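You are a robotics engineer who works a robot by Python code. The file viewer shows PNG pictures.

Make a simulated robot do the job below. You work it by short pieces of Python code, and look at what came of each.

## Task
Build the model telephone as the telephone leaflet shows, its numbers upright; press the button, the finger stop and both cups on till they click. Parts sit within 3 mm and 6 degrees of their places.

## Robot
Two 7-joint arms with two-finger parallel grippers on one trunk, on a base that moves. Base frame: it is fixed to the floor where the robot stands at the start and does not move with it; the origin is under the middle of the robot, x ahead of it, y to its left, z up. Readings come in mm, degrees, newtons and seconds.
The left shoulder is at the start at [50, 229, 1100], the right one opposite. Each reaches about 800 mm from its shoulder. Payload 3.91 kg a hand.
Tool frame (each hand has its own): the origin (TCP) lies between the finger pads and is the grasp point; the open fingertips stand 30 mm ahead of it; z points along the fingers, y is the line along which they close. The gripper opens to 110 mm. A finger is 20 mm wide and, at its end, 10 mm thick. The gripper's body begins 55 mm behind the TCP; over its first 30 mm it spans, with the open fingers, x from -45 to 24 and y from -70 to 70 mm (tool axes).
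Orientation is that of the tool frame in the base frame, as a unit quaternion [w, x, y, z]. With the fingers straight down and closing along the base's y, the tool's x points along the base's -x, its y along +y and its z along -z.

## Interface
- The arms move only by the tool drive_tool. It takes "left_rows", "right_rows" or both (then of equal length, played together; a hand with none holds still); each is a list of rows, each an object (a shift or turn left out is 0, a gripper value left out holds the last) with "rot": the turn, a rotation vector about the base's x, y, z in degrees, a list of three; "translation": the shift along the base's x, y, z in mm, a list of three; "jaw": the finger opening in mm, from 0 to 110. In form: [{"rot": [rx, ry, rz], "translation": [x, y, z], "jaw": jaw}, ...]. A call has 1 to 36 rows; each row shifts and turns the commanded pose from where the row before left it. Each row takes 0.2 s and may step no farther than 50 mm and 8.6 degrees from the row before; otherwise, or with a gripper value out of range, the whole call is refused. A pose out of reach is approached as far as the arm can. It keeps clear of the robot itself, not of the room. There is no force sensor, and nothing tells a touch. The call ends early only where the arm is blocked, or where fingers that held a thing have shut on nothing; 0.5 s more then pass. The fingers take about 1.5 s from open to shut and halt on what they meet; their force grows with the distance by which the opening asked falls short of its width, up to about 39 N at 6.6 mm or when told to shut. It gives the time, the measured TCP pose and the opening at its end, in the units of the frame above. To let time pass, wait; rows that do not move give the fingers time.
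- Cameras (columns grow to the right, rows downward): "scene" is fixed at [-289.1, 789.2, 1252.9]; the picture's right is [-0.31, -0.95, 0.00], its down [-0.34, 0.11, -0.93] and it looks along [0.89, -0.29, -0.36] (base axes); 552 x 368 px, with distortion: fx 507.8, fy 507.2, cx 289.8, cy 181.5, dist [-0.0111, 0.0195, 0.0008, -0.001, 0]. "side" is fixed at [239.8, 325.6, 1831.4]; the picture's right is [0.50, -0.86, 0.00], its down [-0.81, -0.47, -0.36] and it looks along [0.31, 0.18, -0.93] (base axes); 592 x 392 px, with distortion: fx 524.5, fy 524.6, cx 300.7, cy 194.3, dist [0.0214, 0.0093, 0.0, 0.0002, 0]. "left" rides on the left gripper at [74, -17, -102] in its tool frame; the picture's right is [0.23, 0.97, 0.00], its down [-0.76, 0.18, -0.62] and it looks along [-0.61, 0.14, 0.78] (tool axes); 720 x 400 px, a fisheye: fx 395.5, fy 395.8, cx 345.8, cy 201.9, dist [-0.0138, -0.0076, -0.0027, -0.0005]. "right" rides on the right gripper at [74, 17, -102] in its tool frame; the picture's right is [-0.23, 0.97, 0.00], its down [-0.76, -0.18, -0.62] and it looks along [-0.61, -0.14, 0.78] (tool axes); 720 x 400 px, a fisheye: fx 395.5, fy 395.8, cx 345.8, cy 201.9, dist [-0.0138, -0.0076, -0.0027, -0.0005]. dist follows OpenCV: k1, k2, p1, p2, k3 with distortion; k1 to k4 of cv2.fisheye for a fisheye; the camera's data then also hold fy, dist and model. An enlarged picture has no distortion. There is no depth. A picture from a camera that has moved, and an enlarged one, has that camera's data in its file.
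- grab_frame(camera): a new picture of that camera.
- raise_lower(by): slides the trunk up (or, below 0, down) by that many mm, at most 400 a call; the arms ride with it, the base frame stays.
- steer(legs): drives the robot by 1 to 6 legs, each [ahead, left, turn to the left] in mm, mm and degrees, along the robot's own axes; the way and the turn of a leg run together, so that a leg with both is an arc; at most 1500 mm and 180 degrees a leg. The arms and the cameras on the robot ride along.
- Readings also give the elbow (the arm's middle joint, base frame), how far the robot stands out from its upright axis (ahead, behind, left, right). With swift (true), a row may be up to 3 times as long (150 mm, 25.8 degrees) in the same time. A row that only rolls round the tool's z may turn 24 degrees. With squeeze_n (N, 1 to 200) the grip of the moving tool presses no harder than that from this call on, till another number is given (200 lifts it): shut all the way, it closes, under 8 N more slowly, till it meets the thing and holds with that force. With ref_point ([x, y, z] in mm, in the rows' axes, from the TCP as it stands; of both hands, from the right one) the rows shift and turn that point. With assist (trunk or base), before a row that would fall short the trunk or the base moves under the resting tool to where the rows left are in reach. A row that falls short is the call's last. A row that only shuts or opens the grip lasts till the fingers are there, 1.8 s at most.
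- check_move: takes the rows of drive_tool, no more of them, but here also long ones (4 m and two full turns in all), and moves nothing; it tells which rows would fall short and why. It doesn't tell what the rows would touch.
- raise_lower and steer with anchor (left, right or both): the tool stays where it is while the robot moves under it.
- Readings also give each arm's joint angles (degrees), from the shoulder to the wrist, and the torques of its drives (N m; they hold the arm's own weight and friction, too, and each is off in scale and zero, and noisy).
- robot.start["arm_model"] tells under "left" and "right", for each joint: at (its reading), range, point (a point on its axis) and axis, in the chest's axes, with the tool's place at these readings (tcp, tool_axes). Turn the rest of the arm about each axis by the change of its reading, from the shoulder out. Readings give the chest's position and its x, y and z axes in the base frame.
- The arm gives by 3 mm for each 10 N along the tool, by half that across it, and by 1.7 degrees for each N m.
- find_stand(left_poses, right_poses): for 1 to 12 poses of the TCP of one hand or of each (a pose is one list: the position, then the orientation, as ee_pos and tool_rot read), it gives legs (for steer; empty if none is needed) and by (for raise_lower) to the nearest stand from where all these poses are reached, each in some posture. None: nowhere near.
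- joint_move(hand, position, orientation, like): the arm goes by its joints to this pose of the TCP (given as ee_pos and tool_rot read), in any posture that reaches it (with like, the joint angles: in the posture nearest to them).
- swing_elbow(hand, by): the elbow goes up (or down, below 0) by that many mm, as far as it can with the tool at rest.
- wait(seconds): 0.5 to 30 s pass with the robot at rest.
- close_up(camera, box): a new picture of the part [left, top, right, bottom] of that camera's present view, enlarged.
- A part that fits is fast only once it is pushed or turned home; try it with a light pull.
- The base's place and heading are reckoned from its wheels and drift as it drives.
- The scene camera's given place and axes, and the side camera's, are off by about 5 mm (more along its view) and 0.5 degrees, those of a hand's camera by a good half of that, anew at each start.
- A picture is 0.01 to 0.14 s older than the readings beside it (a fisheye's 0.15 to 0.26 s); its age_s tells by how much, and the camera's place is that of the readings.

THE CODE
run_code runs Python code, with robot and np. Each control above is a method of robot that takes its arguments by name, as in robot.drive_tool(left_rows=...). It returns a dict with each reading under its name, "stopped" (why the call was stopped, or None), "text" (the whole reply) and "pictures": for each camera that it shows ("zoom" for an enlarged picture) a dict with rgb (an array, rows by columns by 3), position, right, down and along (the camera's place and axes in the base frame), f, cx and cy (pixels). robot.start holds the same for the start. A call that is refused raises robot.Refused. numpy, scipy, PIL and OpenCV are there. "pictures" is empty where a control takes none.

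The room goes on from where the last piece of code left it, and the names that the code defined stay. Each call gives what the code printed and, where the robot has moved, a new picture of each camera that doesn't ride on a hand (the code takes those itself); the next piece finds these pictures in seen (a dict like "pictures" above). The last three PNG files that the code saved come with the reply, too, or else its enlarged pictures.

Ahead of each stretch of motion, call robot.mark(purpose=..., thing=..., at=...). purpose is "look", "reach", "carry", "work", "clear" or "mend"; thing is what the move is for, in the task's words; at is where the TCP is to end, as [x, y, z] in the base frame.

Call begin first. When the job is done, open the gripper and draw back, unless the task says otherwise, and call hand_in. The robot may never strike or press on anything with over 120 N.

Request:
begin()

```text
The code runs in /workdir/runs/start0.
clock: 0.0
left_ee_pos: [301.1, 386.8, 1079.4]
left_tool_rot: [0.0, -0.001, 1.0, 0.001]
left_finger_gap: 110.0
left_joint angles: [16.5, 109.3, 6.7, 119.7, 118.3, -100.3, 30.6]
left_joint torques: [4.45, 8.48, 4.43, -2.4, 0.01, -0.02, 0.07]
left_elbow: [40.0, 520.7, 1205.8]
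right_ee_pos: [416.6, 2.1, 1118.9]
right_tool_rot: [0.0, 0.0, 1.0, 0.0]
right_finger_gap: 109.9
right_joint angles: [105.1, 9.8, -70.5, 83.7, -76.4, 112.9, -100.7]
right_joint torques: [11.92, 0.89, 5.59, -1.27, 0.01, 0.03, -0.06]
right_elbow: [348.6, -265.6, 1191.1]
trunk travel left (down, up): [-320.0, 183.0]
robot x, y, heading: [1.1, 1.4, -0.2]
stands out: [461.0, 295.0, 592.0, 329.0]
chest position: [-0.9, 0.9, 1100.4]
chest axes: [[1.0, 0.0, 0.0], [0.0, 1.0, 0.0], [0.0, 0.0, 1.0]]
at 0 s; pictures: scene, side
```

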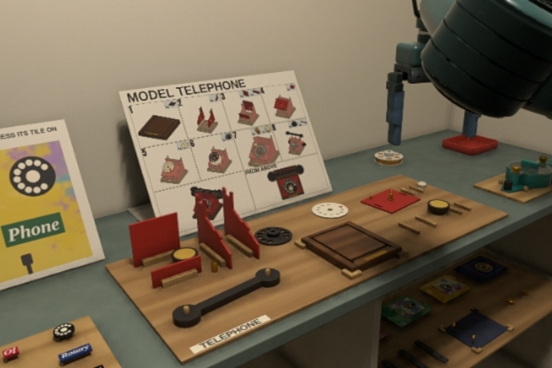

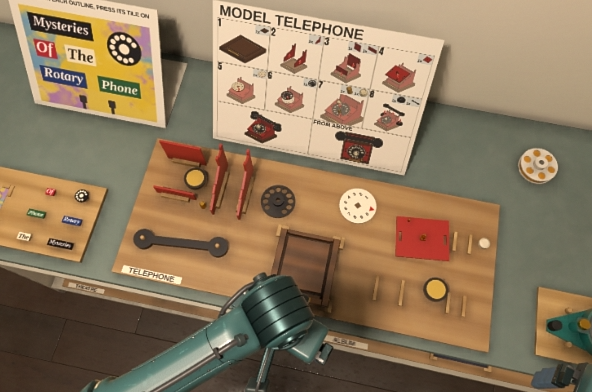

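```python
from PIL import Image
import cv2
print(robot.start.keys())
print(robot.start['arm_model'])
def save(p,name):
    Image.fromarray(np.asarray(p['rgb']).astype(np.uint8)).save(name)
r=robot.close_up(camera='side',box=[205,0,450,180])
print(r['text'])
z=r['pictures']['zoom']; print({k:(v if k!='rgb' else v.shape) for k,v in z.items()})
save(z,'a.png')
r=robot.close_up(camera='scene',box=[115,65,340,240])
save(r['pictures']['zoom'],'b.png')
```

```text
dict_keys(['stopped', 'text', 'clock', 'left_ee_pos', 'left_tool_rot', 'left_finger_gap', 'left_joint angles', 'left_joint torques', 'left_elbow', 'right_ee_pos', 'right_tool_rot', 'right_finger_gap', 'right_joint angles', 'right_joint torques', 'right_elbow', 'trunk travel left (down, up)', 'robot x, y, heading', 'stands out', 'chest position', 'chest axes', 'pictures', 'arm_model'])
{'left': {'at': [16.48, 109.33, 6.69, 119.7, 118.34, -100.3, 30.6], 'range': [[-66.0, 170.0], [-23.0, 147.0], [-147.0, 147.0], [2.0, 144.0], [-164.0, 164.0], [-115.0, 115.0], [-172.0, 172.0]], 'point': [[50.0, 164.6, 0.0], [50.0, 229.0, 0.0], [41.3, 316.8, 29.5], [39.3, 520.8, 106.1], [128.1, 488.7, 132.7], [300.8, 386.5, 169.2], [300.9, 386.5, 114.2]], 'axis': [[0.0, -1.0, 0.0], [0.9589, 0.0, 0.2837], [0.0939, -0.9436, -0.3174], [0.3776, 0.3288, -0.8657], [-0.8467, 0.501, -0.179], [-0.5091, -0.8607, -0.0006], [-0.0005, -0.0004, 1.0]], 'slides': [False, False, False, False, False, False, False], 'tcp': [300.9, 386.5, -20.8], 'tool_axes': [[-1.0, 0.0001, -0.0005], [0.0001, 1.0, 0.0004], [0.0005, 0.0004, -1.0]]}, 'right': {'at': [105.15, 9.81, -70.51, 83.73, -76.38, 112.95, -100.69], 'range': [[-66.0, 170.0], [-23.0, 147.0], [-147.0, 147.0], [2.0, 144.0], [-164.0, 164.0], [-115.0, 115.0], [-172.0, 172.0]], 'point': [[50.0, -164.6, 0.0], [50.0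, -229.0, 0.0], [138.5, -244.8, 23.9], [346.2, -263.2, 87.1], [381.4, -181.8, 128.9], [416.4, 2.8, 208.4], [416.3, 2.8, 153.4]], 'axis': [[0.0, -1.0, 0.0], [0.2613, 0.0, -0.9652], [0.9511, -0.1704, 0.2575], [-0.3012, -0.3288, 0.8951], [0.1713, 0.9047, 0.39], [-0.9826, 0.1858, 0.0006], [-0.0006, 0.0002, -1.0]], 'slides': [False, False, False, False, False, False, False], 'tcp': [416.3, 2.8, 18.4], 'tool_axes': [[-1.0, 0.0002, 0.0006], [0.0002, 1.0, 0.0002], [-0.0006, 0.0002, -1.0]]}}
2.19 times; it has an f, cx and cy of its own
{'position': array([ 239.8,  325.6, 1831.4]), 'right': array([ 0.503 , -0.8643,  0.    ]), 'down': array([-0.8064, -0.4693, -0.3598]), 'along': array([ 0.3109,  0.181 , -0.933 ]), 'f': 1147.5, 'cx': 237.5, 'cy': 423.6, 'age_s': 0.052, 'rgb': (393, 592, 3)}
at 0 s; pictures: a.png, b.png
```

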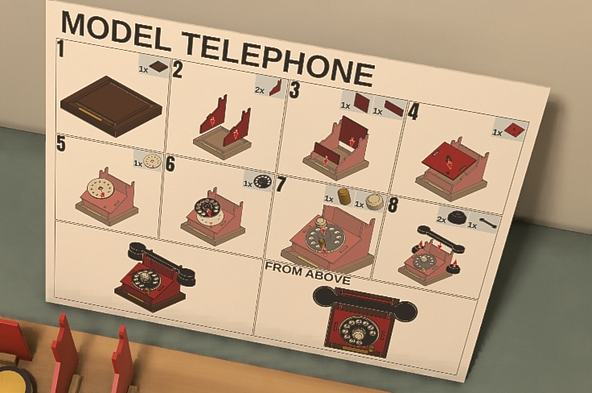

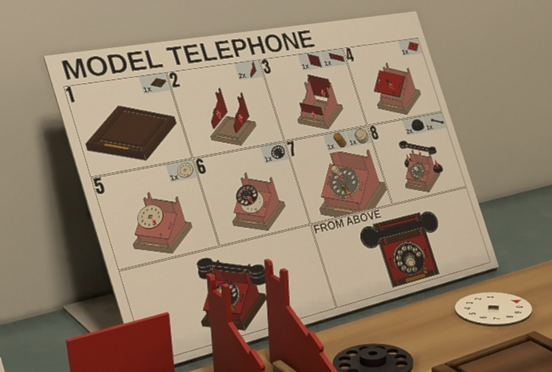

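```python
def zoom(cam,box,name=None,scale=1.0):
    r=robot.close_up(camera=cam,box=[float(b) for b in box])
    z=r['pictures']['zoom']
    if name:
        im=Image.fromarray(z['rgb'])
        if scale!=1: im=im.resize((int(im.width*scale),int(im.height*scale)),Image.BICUBIC)
        im.save(name)
    return z
def zc(cam,c,w,name=None,scale=1.0,n=1):
    W,H={'side':(592,392),'scene':(552,368),'left':(720,400),'right':(720,400)}[cam]
    h=w*H/W
    zs=[zoom(cam,[c[0]-w/2,c[1]-h/2,c[0]+w/2,c[1]+h/2]) for i in range(n)]
    z=dict(zs[0]); z['rgb']=np.mean([q['rgb'].astype(float) for q in zs],0).round().astype(np.uint8)
    if name:
        im=Image.fromarray(z['rgb'])
        if scale!=1: im=im.resize((int(im.width*scale),int(im.height*scale)),Image.BICUBIC)
        im.save(name)
    return z
def sheet(zs,name,cols=2,scale=1.0):
    ims=[z['rgb'] if isinstance(z,dict) else z for z in zs]
    h=max(i.shape[0] for i in ims); w=max(i.shape[1] for i in ims)
    rows=(len(ims)+cols-1)//cols
    S=np.zeros((rows*h,cols*w,3),np.uint8)
    for k,i in enumerate(ims):
        S[(k//cols)*h:(k//cols)*h+i.shape[0],(k%cols)*w:(k%cols)*w+i.shape[1]]=i
    im=Image.fromarray(S)
    if scale!=1: im=im.resize((int(im.width*scale),int(im.height*scale)),Image.BICUBIC)
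    im.save(name)
cs=[(243,42),(295,52),(348,60),(403,68),(241,86),(291,94),(343,104),(394,114)]
zs=[zc('side',c,80,n=3) for c in cs]
sheet(zs[:4],'a.png',scale=1.5); sheet(zs[4:],'b.png',scale=1.5)
sheet([zc('side',(263,127),80,n=3),zc('side',(359,146),80,n=3)],'c.png',scale=1.6)
```

```text
at 0 s; pictures: a.png, b.png, c.png
```

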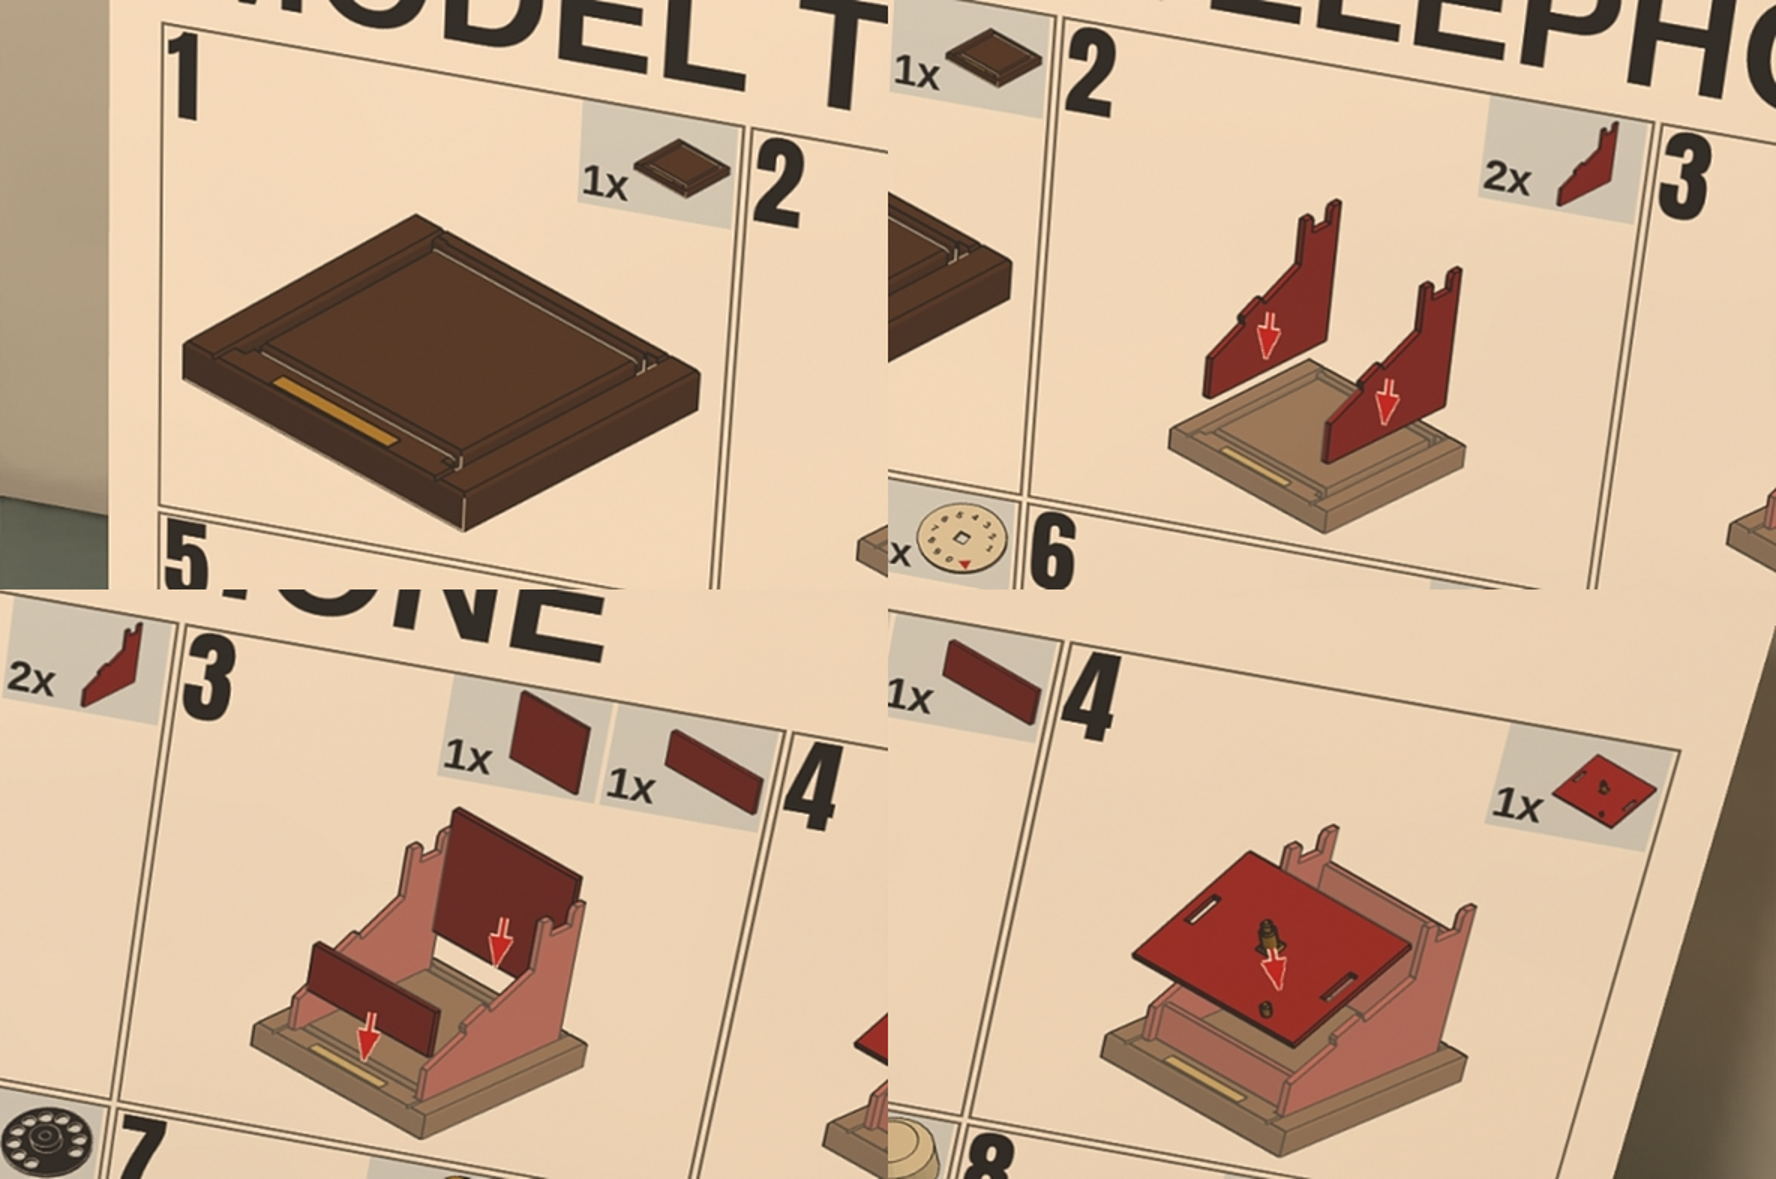

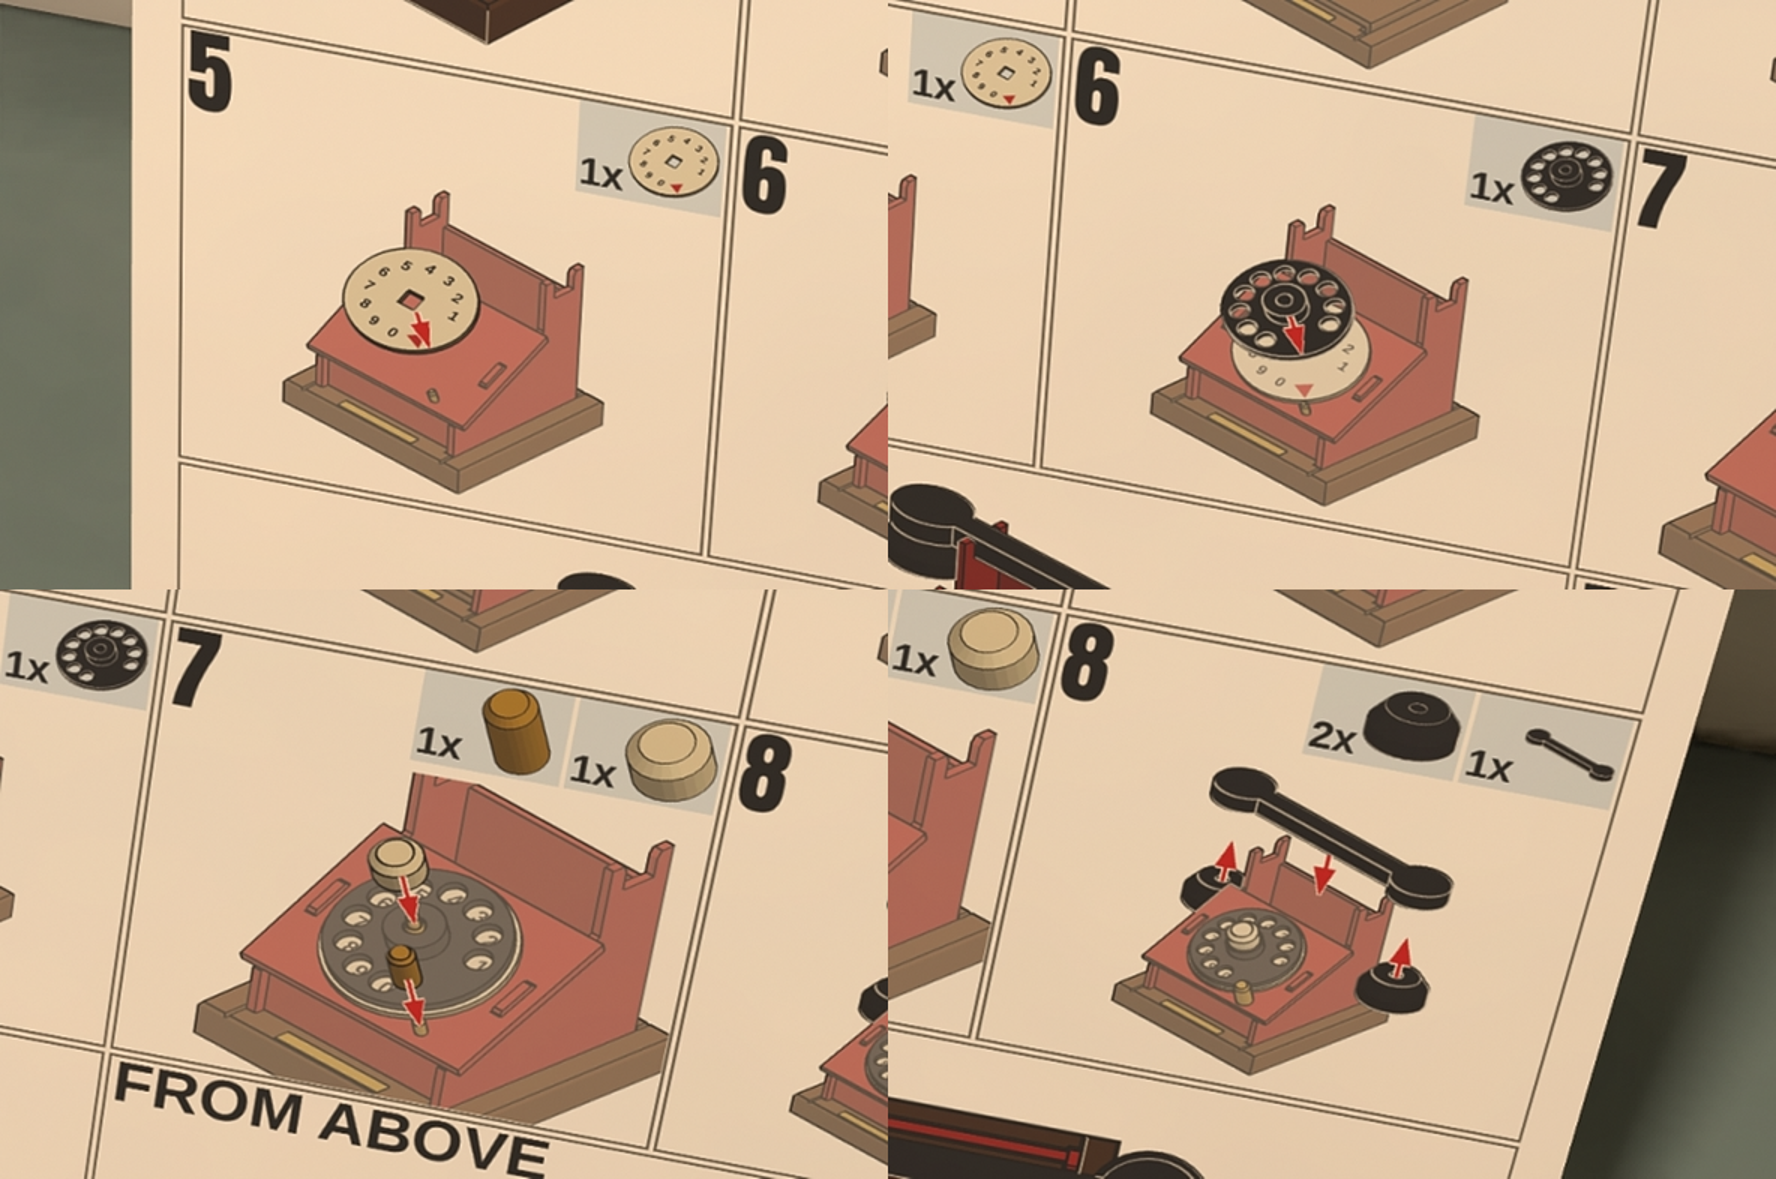

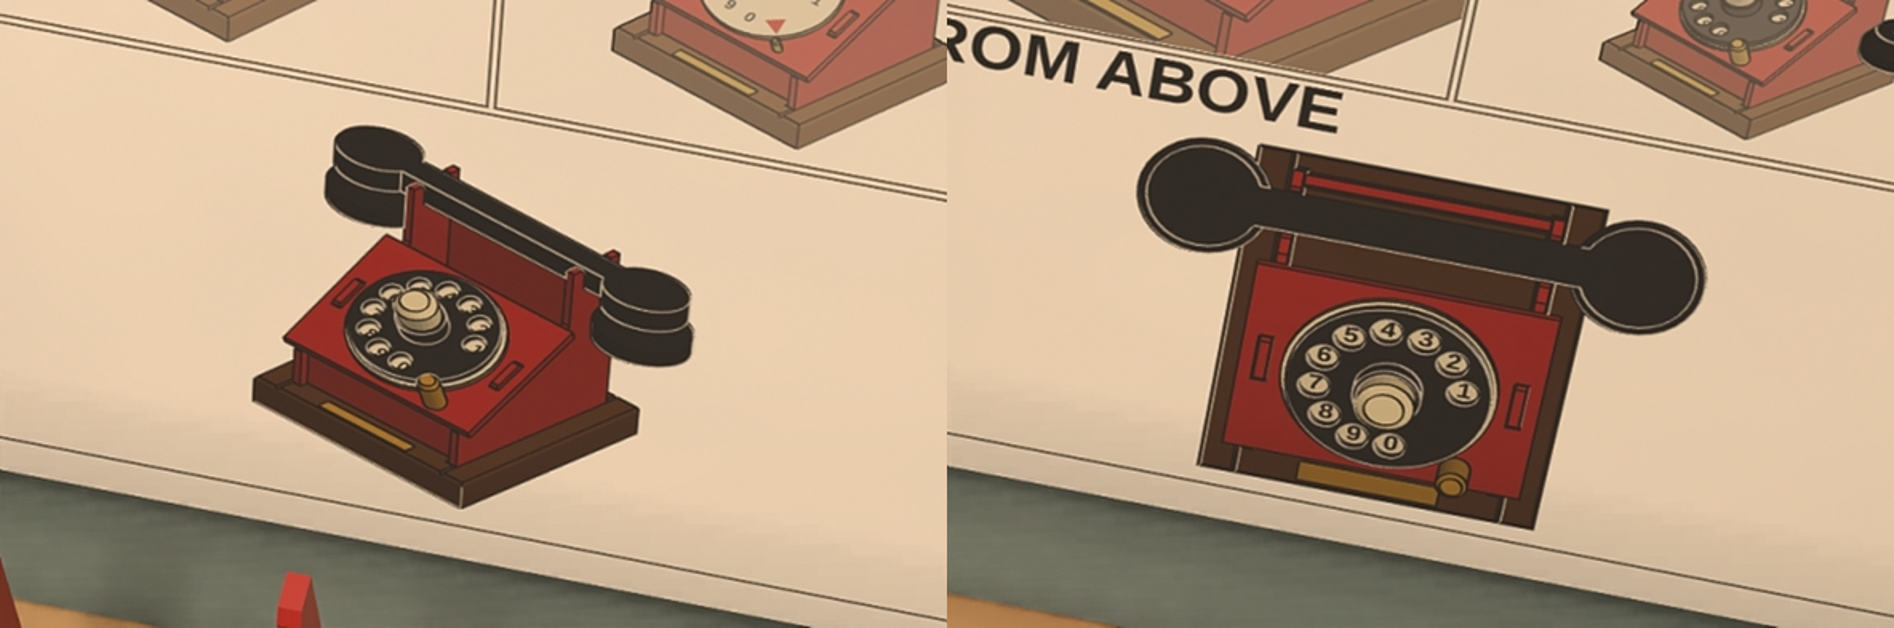

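```python
zs=[zc('side',c,w,n=3) for c,w in [((200,182),130),((310,205),130),((440,245),130),((420,295),130)]]
sheet(zs,'a.png',scale=1.5)
zs=[zc('side',c,w,n=3) for c,w in [((182,245),130),((307,265),130)]]+[zc('scene',c,w,n=3) for c,w in [((195,240),170),((345,245),130)]]
sheet(zs,'b.png',scale=1.5)
zs=[zc('scene',c,w,n=3) for c,w in [((225,300),130),((305,220),130),((410,200),130),((420,215),100)]]
sheet(zs,'c.png',scale=1.5)
```

```text
at 0 s; pictures: a.png, b.png, c.png
```

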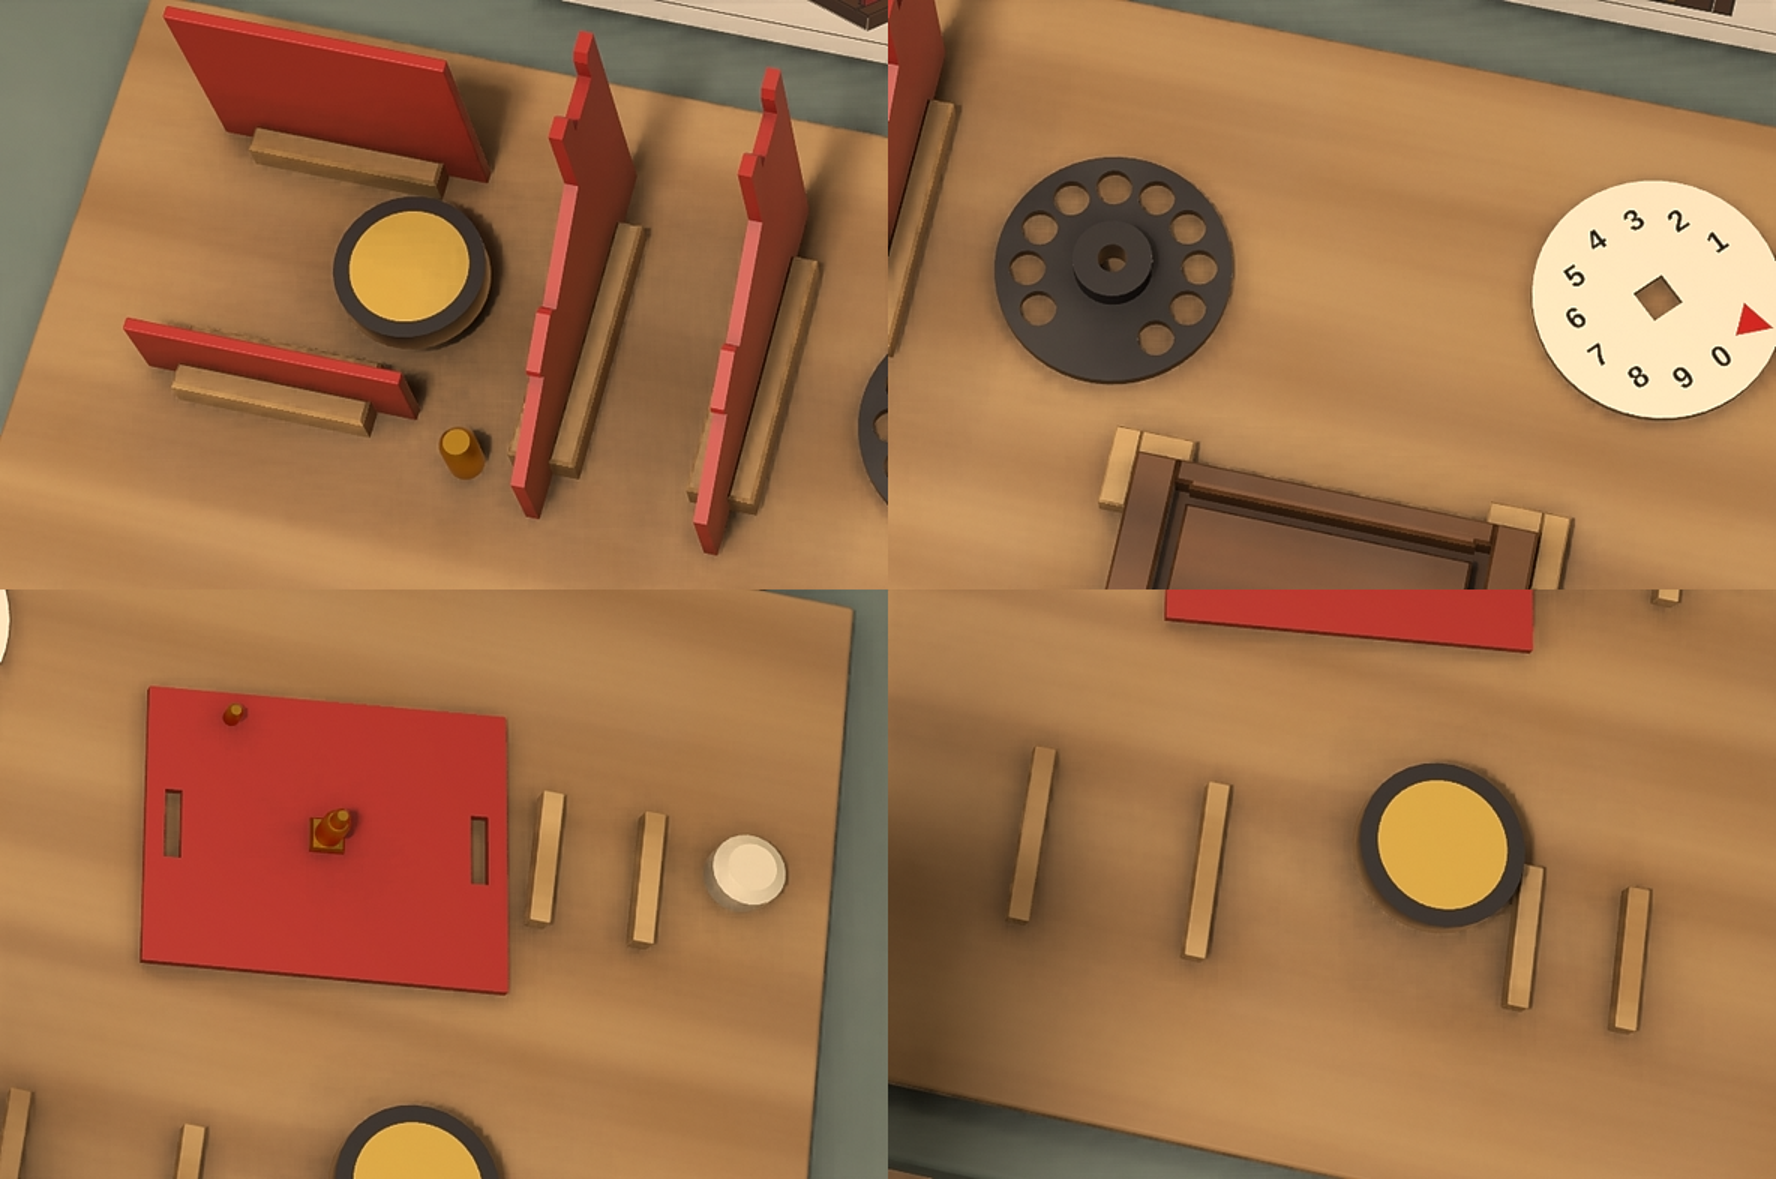

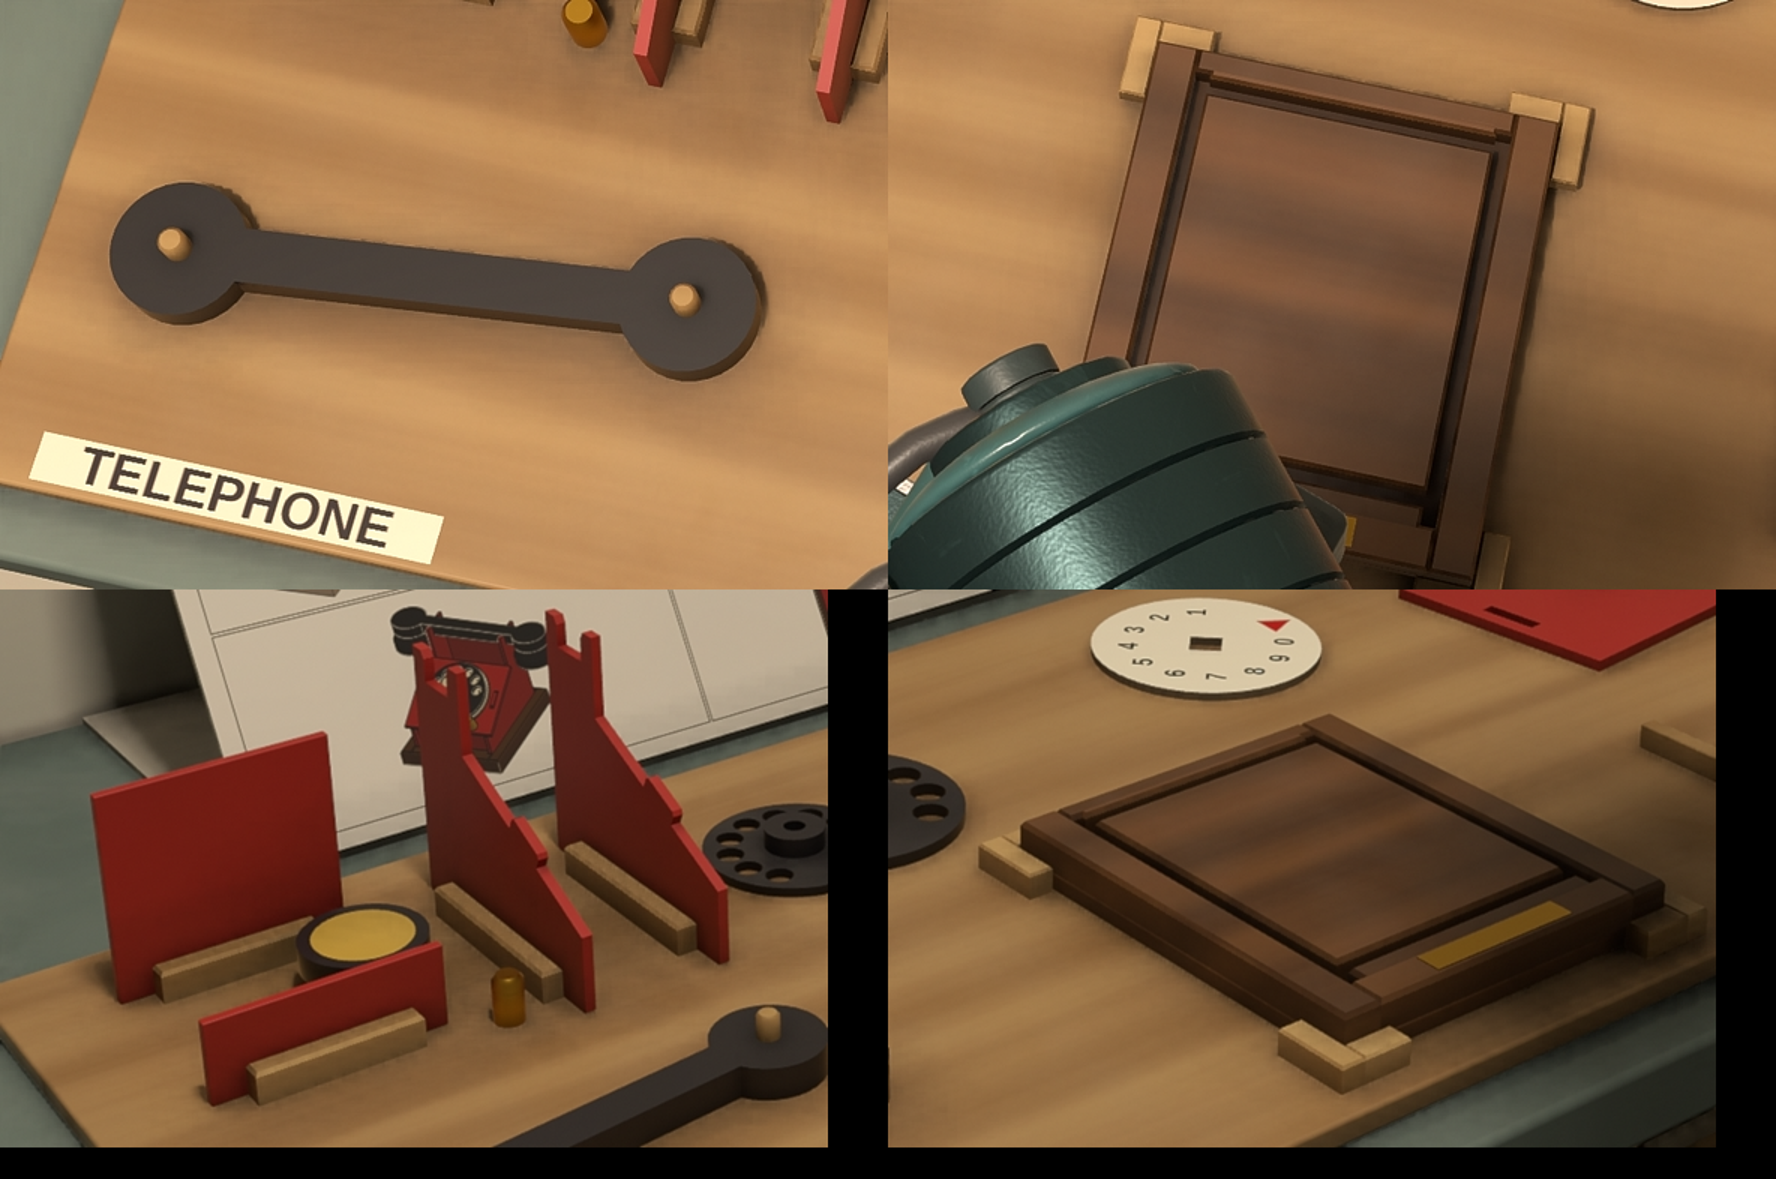

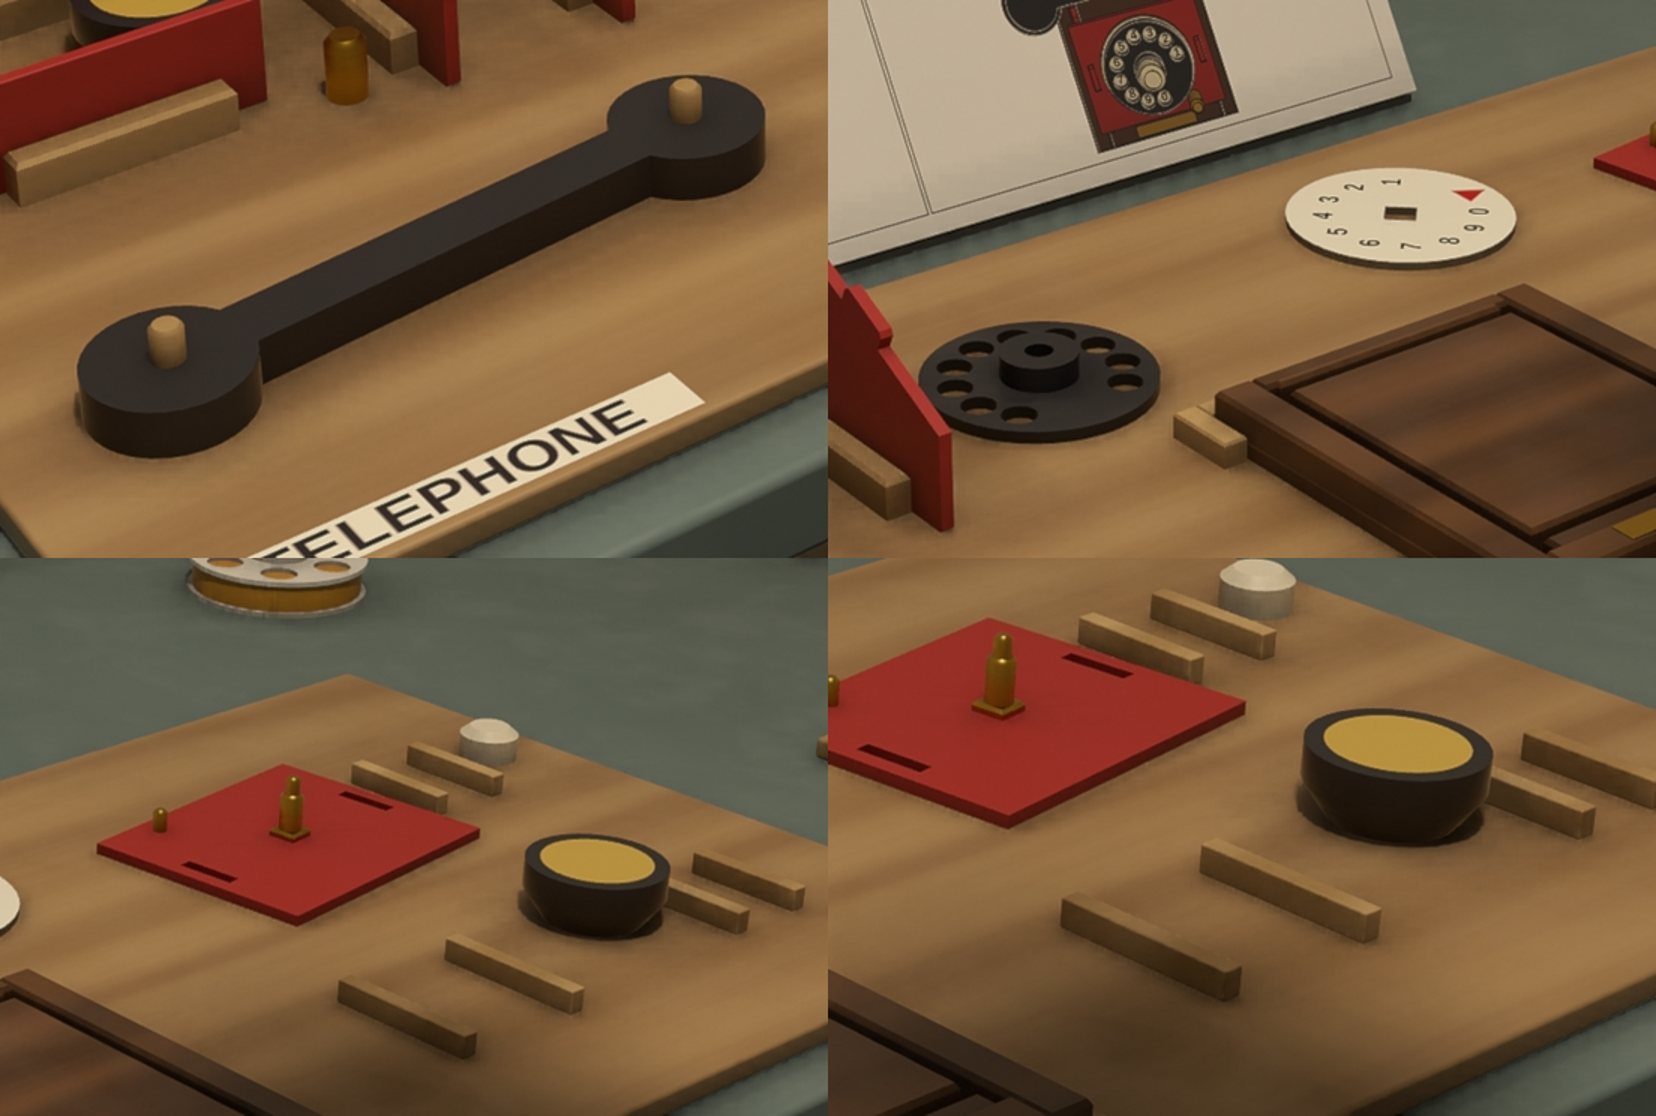

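```python
from scipy.spatial.transform import Rotation as Rot
from scipy.optimize import least_squares
import pickle
np.set_printoptions(precision=2,suppress=True,linewidth=150)
L0=robot.grab_frame(camera='left'); R0=robot.grab_frame(camera='right')
print(L0['text']); print(L0.keys())
for k,v in L0['pictures']['left'].items():
    print(k, v if k!='rgb' else v.shape)
for k,v in R0['pictures']['right'].items():
    print(k, v if k!='rgb' else v.shape)
sheet([L0['pictures']['left'],R0['pictures']['right']],'a.png',cols=1,scale=2)
for c in ['scene','side']:
    print({k:(repr(v.tolist()) if isinstance(v,np.ndarray) else v) for k,v in robot.start['pictures'][c].items() if k!='rgb'})
```

```text
taken
dict_keys(['stopped', 'text', 'taken', 'pictures'])
position [ 227.7  368.7 1182.5]
right [-0.23  0.97  0.  ]
down [0.76 0.18 0.62]
along [ 0.61  0.14 -0.78]
f 395.5
cx 345.8
cy 201.9
fy 395.8
dist [-0.01 -0.01 -0.   -0.  ]
model fisheye
age_s 0.236
rgb (400, 720, 3)
position [ 342.9   20.  1221.6]
right [0.23 0.97 0.  ]
down [ 0.76 -0.18  0.62]
along [ 0.61 -0.14 -0.78]
f 395.5
cx 345.8
cy 201.9
fy 395.8
dist [-0.01 -0.01 -0.   -0.  ]
model fisheye
age_s 0.161
rgb (400, 720, 3)
{'position': '[-289.1, 789.2, 1252.9]', 'right': '[-0.3135, -0.9496, 0.0]', 'down': '[-0.3424, 0.1131, -0.9327]', 'along': '[0.8857, -0.2924, -0.3606]', 'f': 507.8, 'cx': 289.8, 'cy': 181.5, 'fy': 507.2, 'dist': '[-0.0111, 0.0195, 0.0008, -0.001, 0.0]', 'model': 'radial', 'age_s': 0.092}
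{'position': '[239.8, 325.6, 1831.4]', 'right': '[0.503, -0.8643, 0.0]', 'down': '[-0.8064, -0.4693, -0.3598]', 'along': '[0.3109, 0.181, -0.933]', 'f': 524.5, 'cx': 300.7, 'cy': 194.3, 'fy': 524.6, 'dist': '[0.0214, 0.0093, 0.0, 0.0002, 0.0]', 'model': 'radial', 'age_s': 0.052}
at 0 s; pictures: a.png
```

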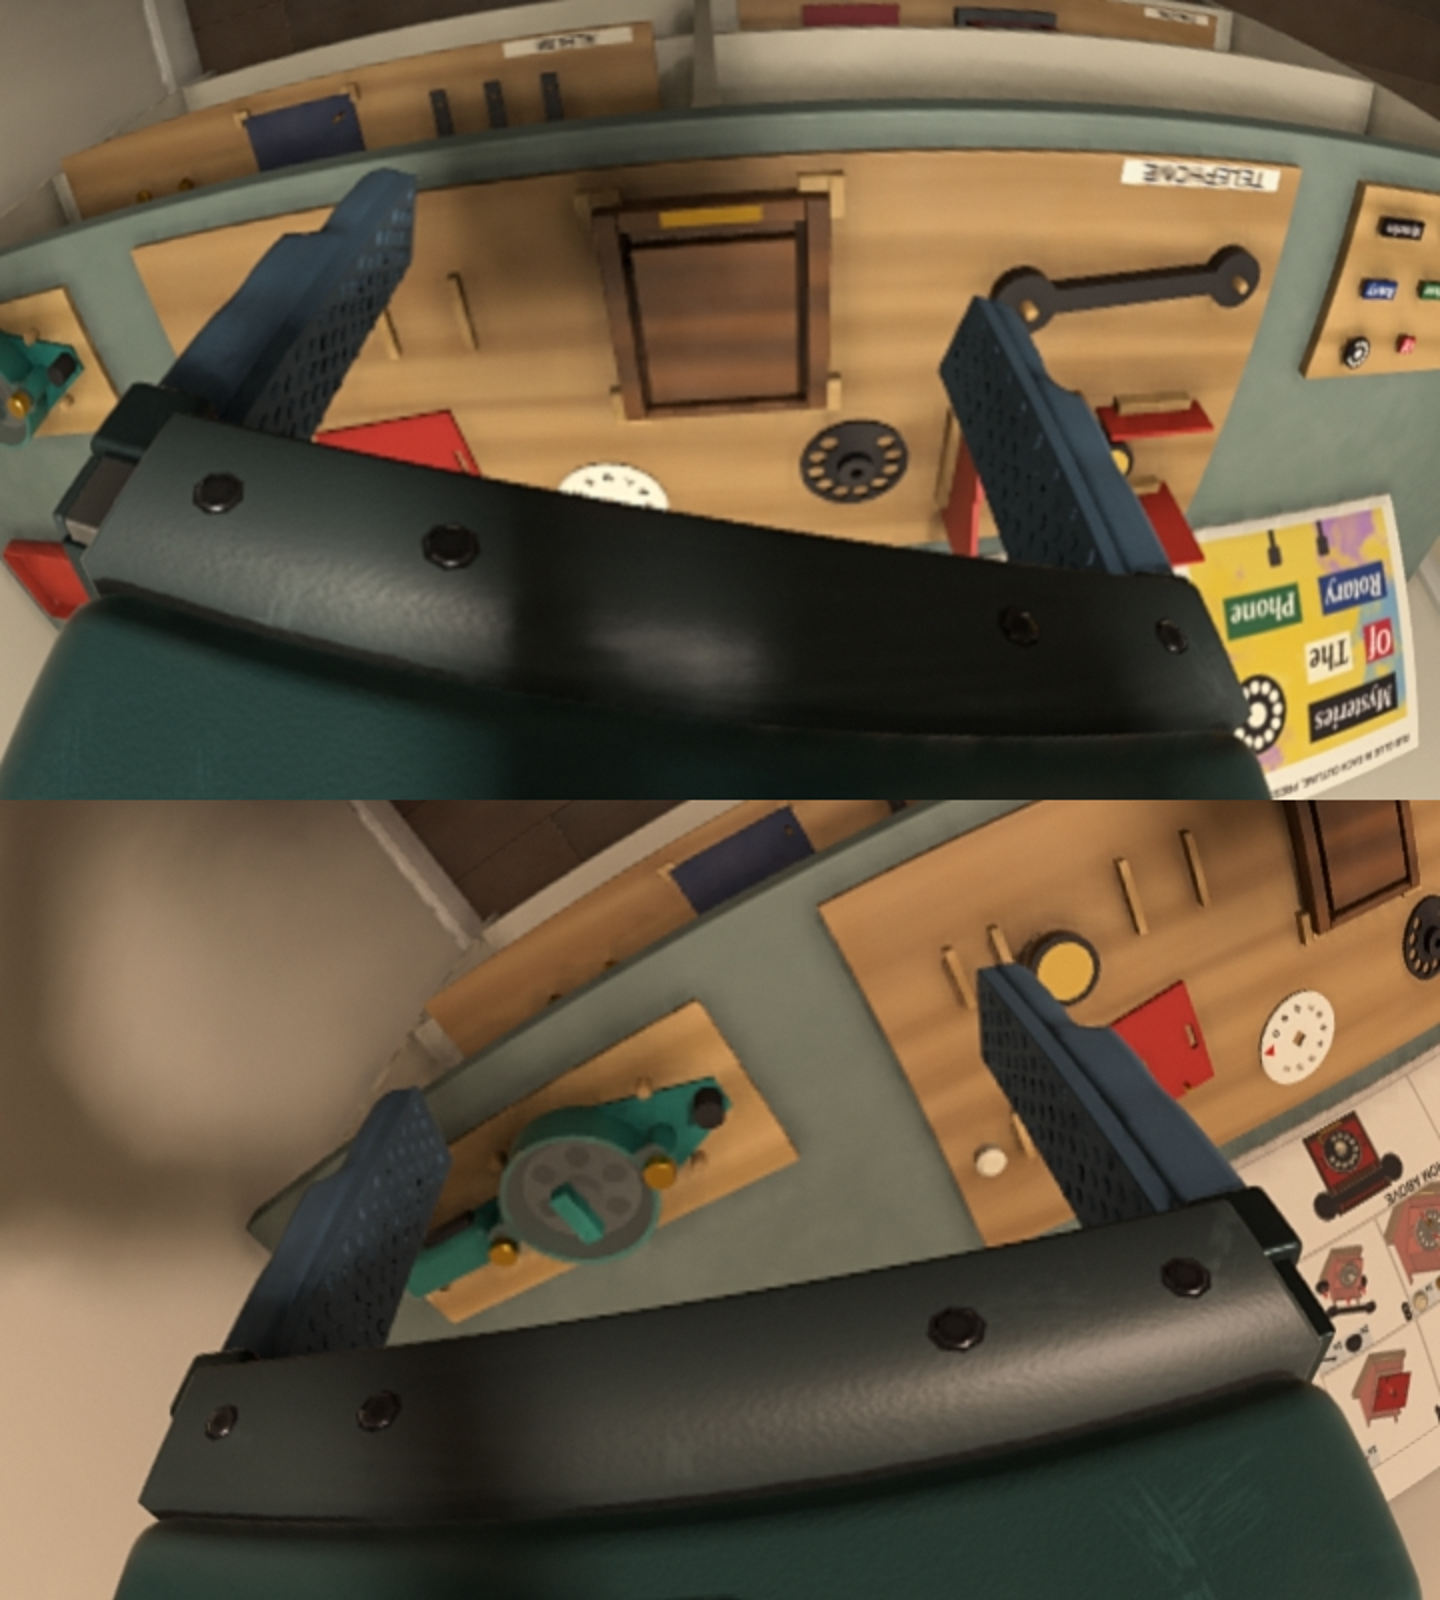

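```python
CORR={c:np.zeros(6) for c in ['scene','side','left','right']}  # rotvec(rad) and shift(mm), in camera axes
SIZE={'side':(592,392),'scene':(552,368),'left':(720,400),'right':(720,400)}
def campose(z,corr=None):
    R=np.array([z['right'],z['down'],z['along']],float).T
    U,_,Vt=np.linalg.svd(R); R=U@Vt
    t=np.array(z['position'],float)
    c=(CORR if corr is None else corr)[z['cam']]
    Rc=z.get('Rc',R)
    dR=Rc@Rot.from_rotvec(c[:3]).as_matrix()@Rc.T
    return dR@R, t+Rc@c[3:]
def proj(z,P,corr=None):
    R,t=campose(z,corr)
    P=np.asarray(P,float); one=P.ndim==1
    Q=(np.atleast_2d(P)-t)@R
    f=z['f']; fy=z.get('fy',f); m=z.get('model')
    if m=='fisheye':
        r=np.hypot(Q[:,0],Q[:,1]); th=np.arctan2(r,Q[:,2]); k=z['dist']
        td=th*(1+k[0]*th**2+k[1]*th**4+k[2]*th**6+k[3]*th**8)
        x=Q[:,0]/np.maximum(r,1e-9)*td; y=Q[:,1]/np.maximum(r,1e-9)*td
    else:
        x=Q[:,0]/Q[:,2]; y=Q[:,1]/Q[:,2]
        if m=='radial':
            k1,k2,p1,p2,k3=z['dist']; r2=x*x+y*y; s=1+k1*r2+k2*r2**2+k3*r2**3
            x,y=x*s+2*p1*x*y+p2*(r2+2*x*x), y*s+p1*(r2+2*y*y)+2*p2*x*y
    uv=np.c_[f*x+z['cx'],fy*y+z['cy']]
    return uv[0] if one else uv
def ray(z,uv,corr=None):
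    R,t=campose(z,corr)
    f=z['f']; fy=z.get('fy',f); m=z.get('model')
    x=(uv[0]-z['cx'])/f; y=(uv[1]-z['cy'])/fy
    if m=='fisheye':
        td=np.hypot(x,y); th=td; k=z['dist']
        for i in range(20): th=td/(1+k[0]*th**2+k[1]*th**4+k[2]*th**6+k[3]*th**8)
        d=np.array([np.sin(th)*x/max(td,1e-9),np.sin(th)*y/max(td,1e-9),np.cos(th)])
    else:
        if m=='radial':
            x,y=cv2.undistortPoints(np.array([[[x,y]]],float),np.eye(3),np.array(z['dist'],float))[0,0]
        d=np.array([x,y,1.0])
    d=R@d; return t,d/np.linalg.norm(d)
def tri(obs,corr=None):
    A=np.zeros((3,3)); b=np.zeros(3); rs=[ray(z,uv,corr) for z,uv in obs]
    for t,d in rs:
        M=np.eye(3)-np.outer(d,d); A+=M; b+=M@t
    P=np.linalg.solve(A,b)
    return P,[round(float(np.linalg.norm(np.cross(P-t,d))),2) for t,d in rs]
def onz(z,uv,h):
    t,d=ray(z,uv); return t+d*(h-t[2])/d[2]
def onplane(z,uv,p0,n):
    t,d=ray(z,uv); return t+d*np.dot(np.array(p0)-t,n)/np.dot(d,n)
def frame(cam,n=1):
    zs=[robot.grab_frame(camera=cam)['pictures'][cam] for i in range(n)]
    z=dict(zs[0]); z['rgb']=np.mean([q['rgb'].astype(float) for q in zs],0).round().astype(np.uint8); z['cam']=cam
    R=np.array([z['right'],z['down'],z['along']],float).T
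    U,_,Vt=np.linalg.svd(R); z['Rc']=U@Vt
    return z
def look(cam,P,wmm,n=2,F=None):
    F=F or frame(cam)
    uv=proj(F,P); d=np.linalg.norm(np.array(P)-F['position'])
    w=wmm/d*F['f']; W,H=SIZE[cam]; w=min(w,W-1); h=w*H/W
    uv=[np.clip(uv[0],w/2,W-w/2),np.clip(uv[1],h/2,H-h/2)]
    z=zc(cam,uv,w,n=n); z['cam']=cam; z['Rc']=F['Rc']
    return z
F0={c:frame(c,3) for c in SIZE}
for a,b in zip([(160,139),(500,204),(489,352),(111,272)],[(106,265),(402,174),(510,213),(183,361)]):
    print(tri([(F0['side'],a),(F0['scene'],b)]))
z=look('left',[450,400,850],200); print({k:v for k,v in z.items() if k!='rgb'}); print({k:v for k,v in F0['left'].items() if k!='rgb'})
save(z,'a.png')
```

```text
(array([538.66, 852.89, 803.3 ]), [2.85, 2.85])
(array([763.17, 151.77, 811.57]), [7.25, 7.25])
(array([480.16,  59.21, 812.79]), [5.55, 5.55])
(array([248.91, 759.43, 808.82]), [5.03, 5.03])
{'position': array([ 227.7,  368.7, 1182.5]), 'right': array([-0.23,  0.97,  0.  ]), 'down': array([0.76, 0.18, 0.62]), 'along': array([ 0.61,  0.14, -0.78]), 'f': 1384.5, 'cx': 435.3, 'cy': 478.3, 'age_s': 0.236, 'cam': 'left', 'Rc': array([[-0.23,  0.76,  0.61],
       [ 0.97,  0.18,  0.14],
       [ 0.  ,  0.62, -0.78]])}
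{'position': array([ 227.7,  368.7, 1182.5]), 'right': array([-0.23,  0.97,  0.  ]), 'down': array([0.76, 0.18, 0.62]), 'along': array([ 0.61,  0.14, -0.78]), 'f': 395.5, 'cx': 345.8, 'cy': 201.9, 'fy': 395.8, 'dist': array([-0.01, -0.01, -0.  , -0.  ]), 'model': 'fisheye', 'age_s': 0.236, 'cam': 'left', 'Rc': array([[-0.23,  0.76,  0.61],
       [ 0.97,  0.18,  0.14],
       [ 0.  ,  0.62, -0.78]])}
at 0 s; pictures: a.png
```

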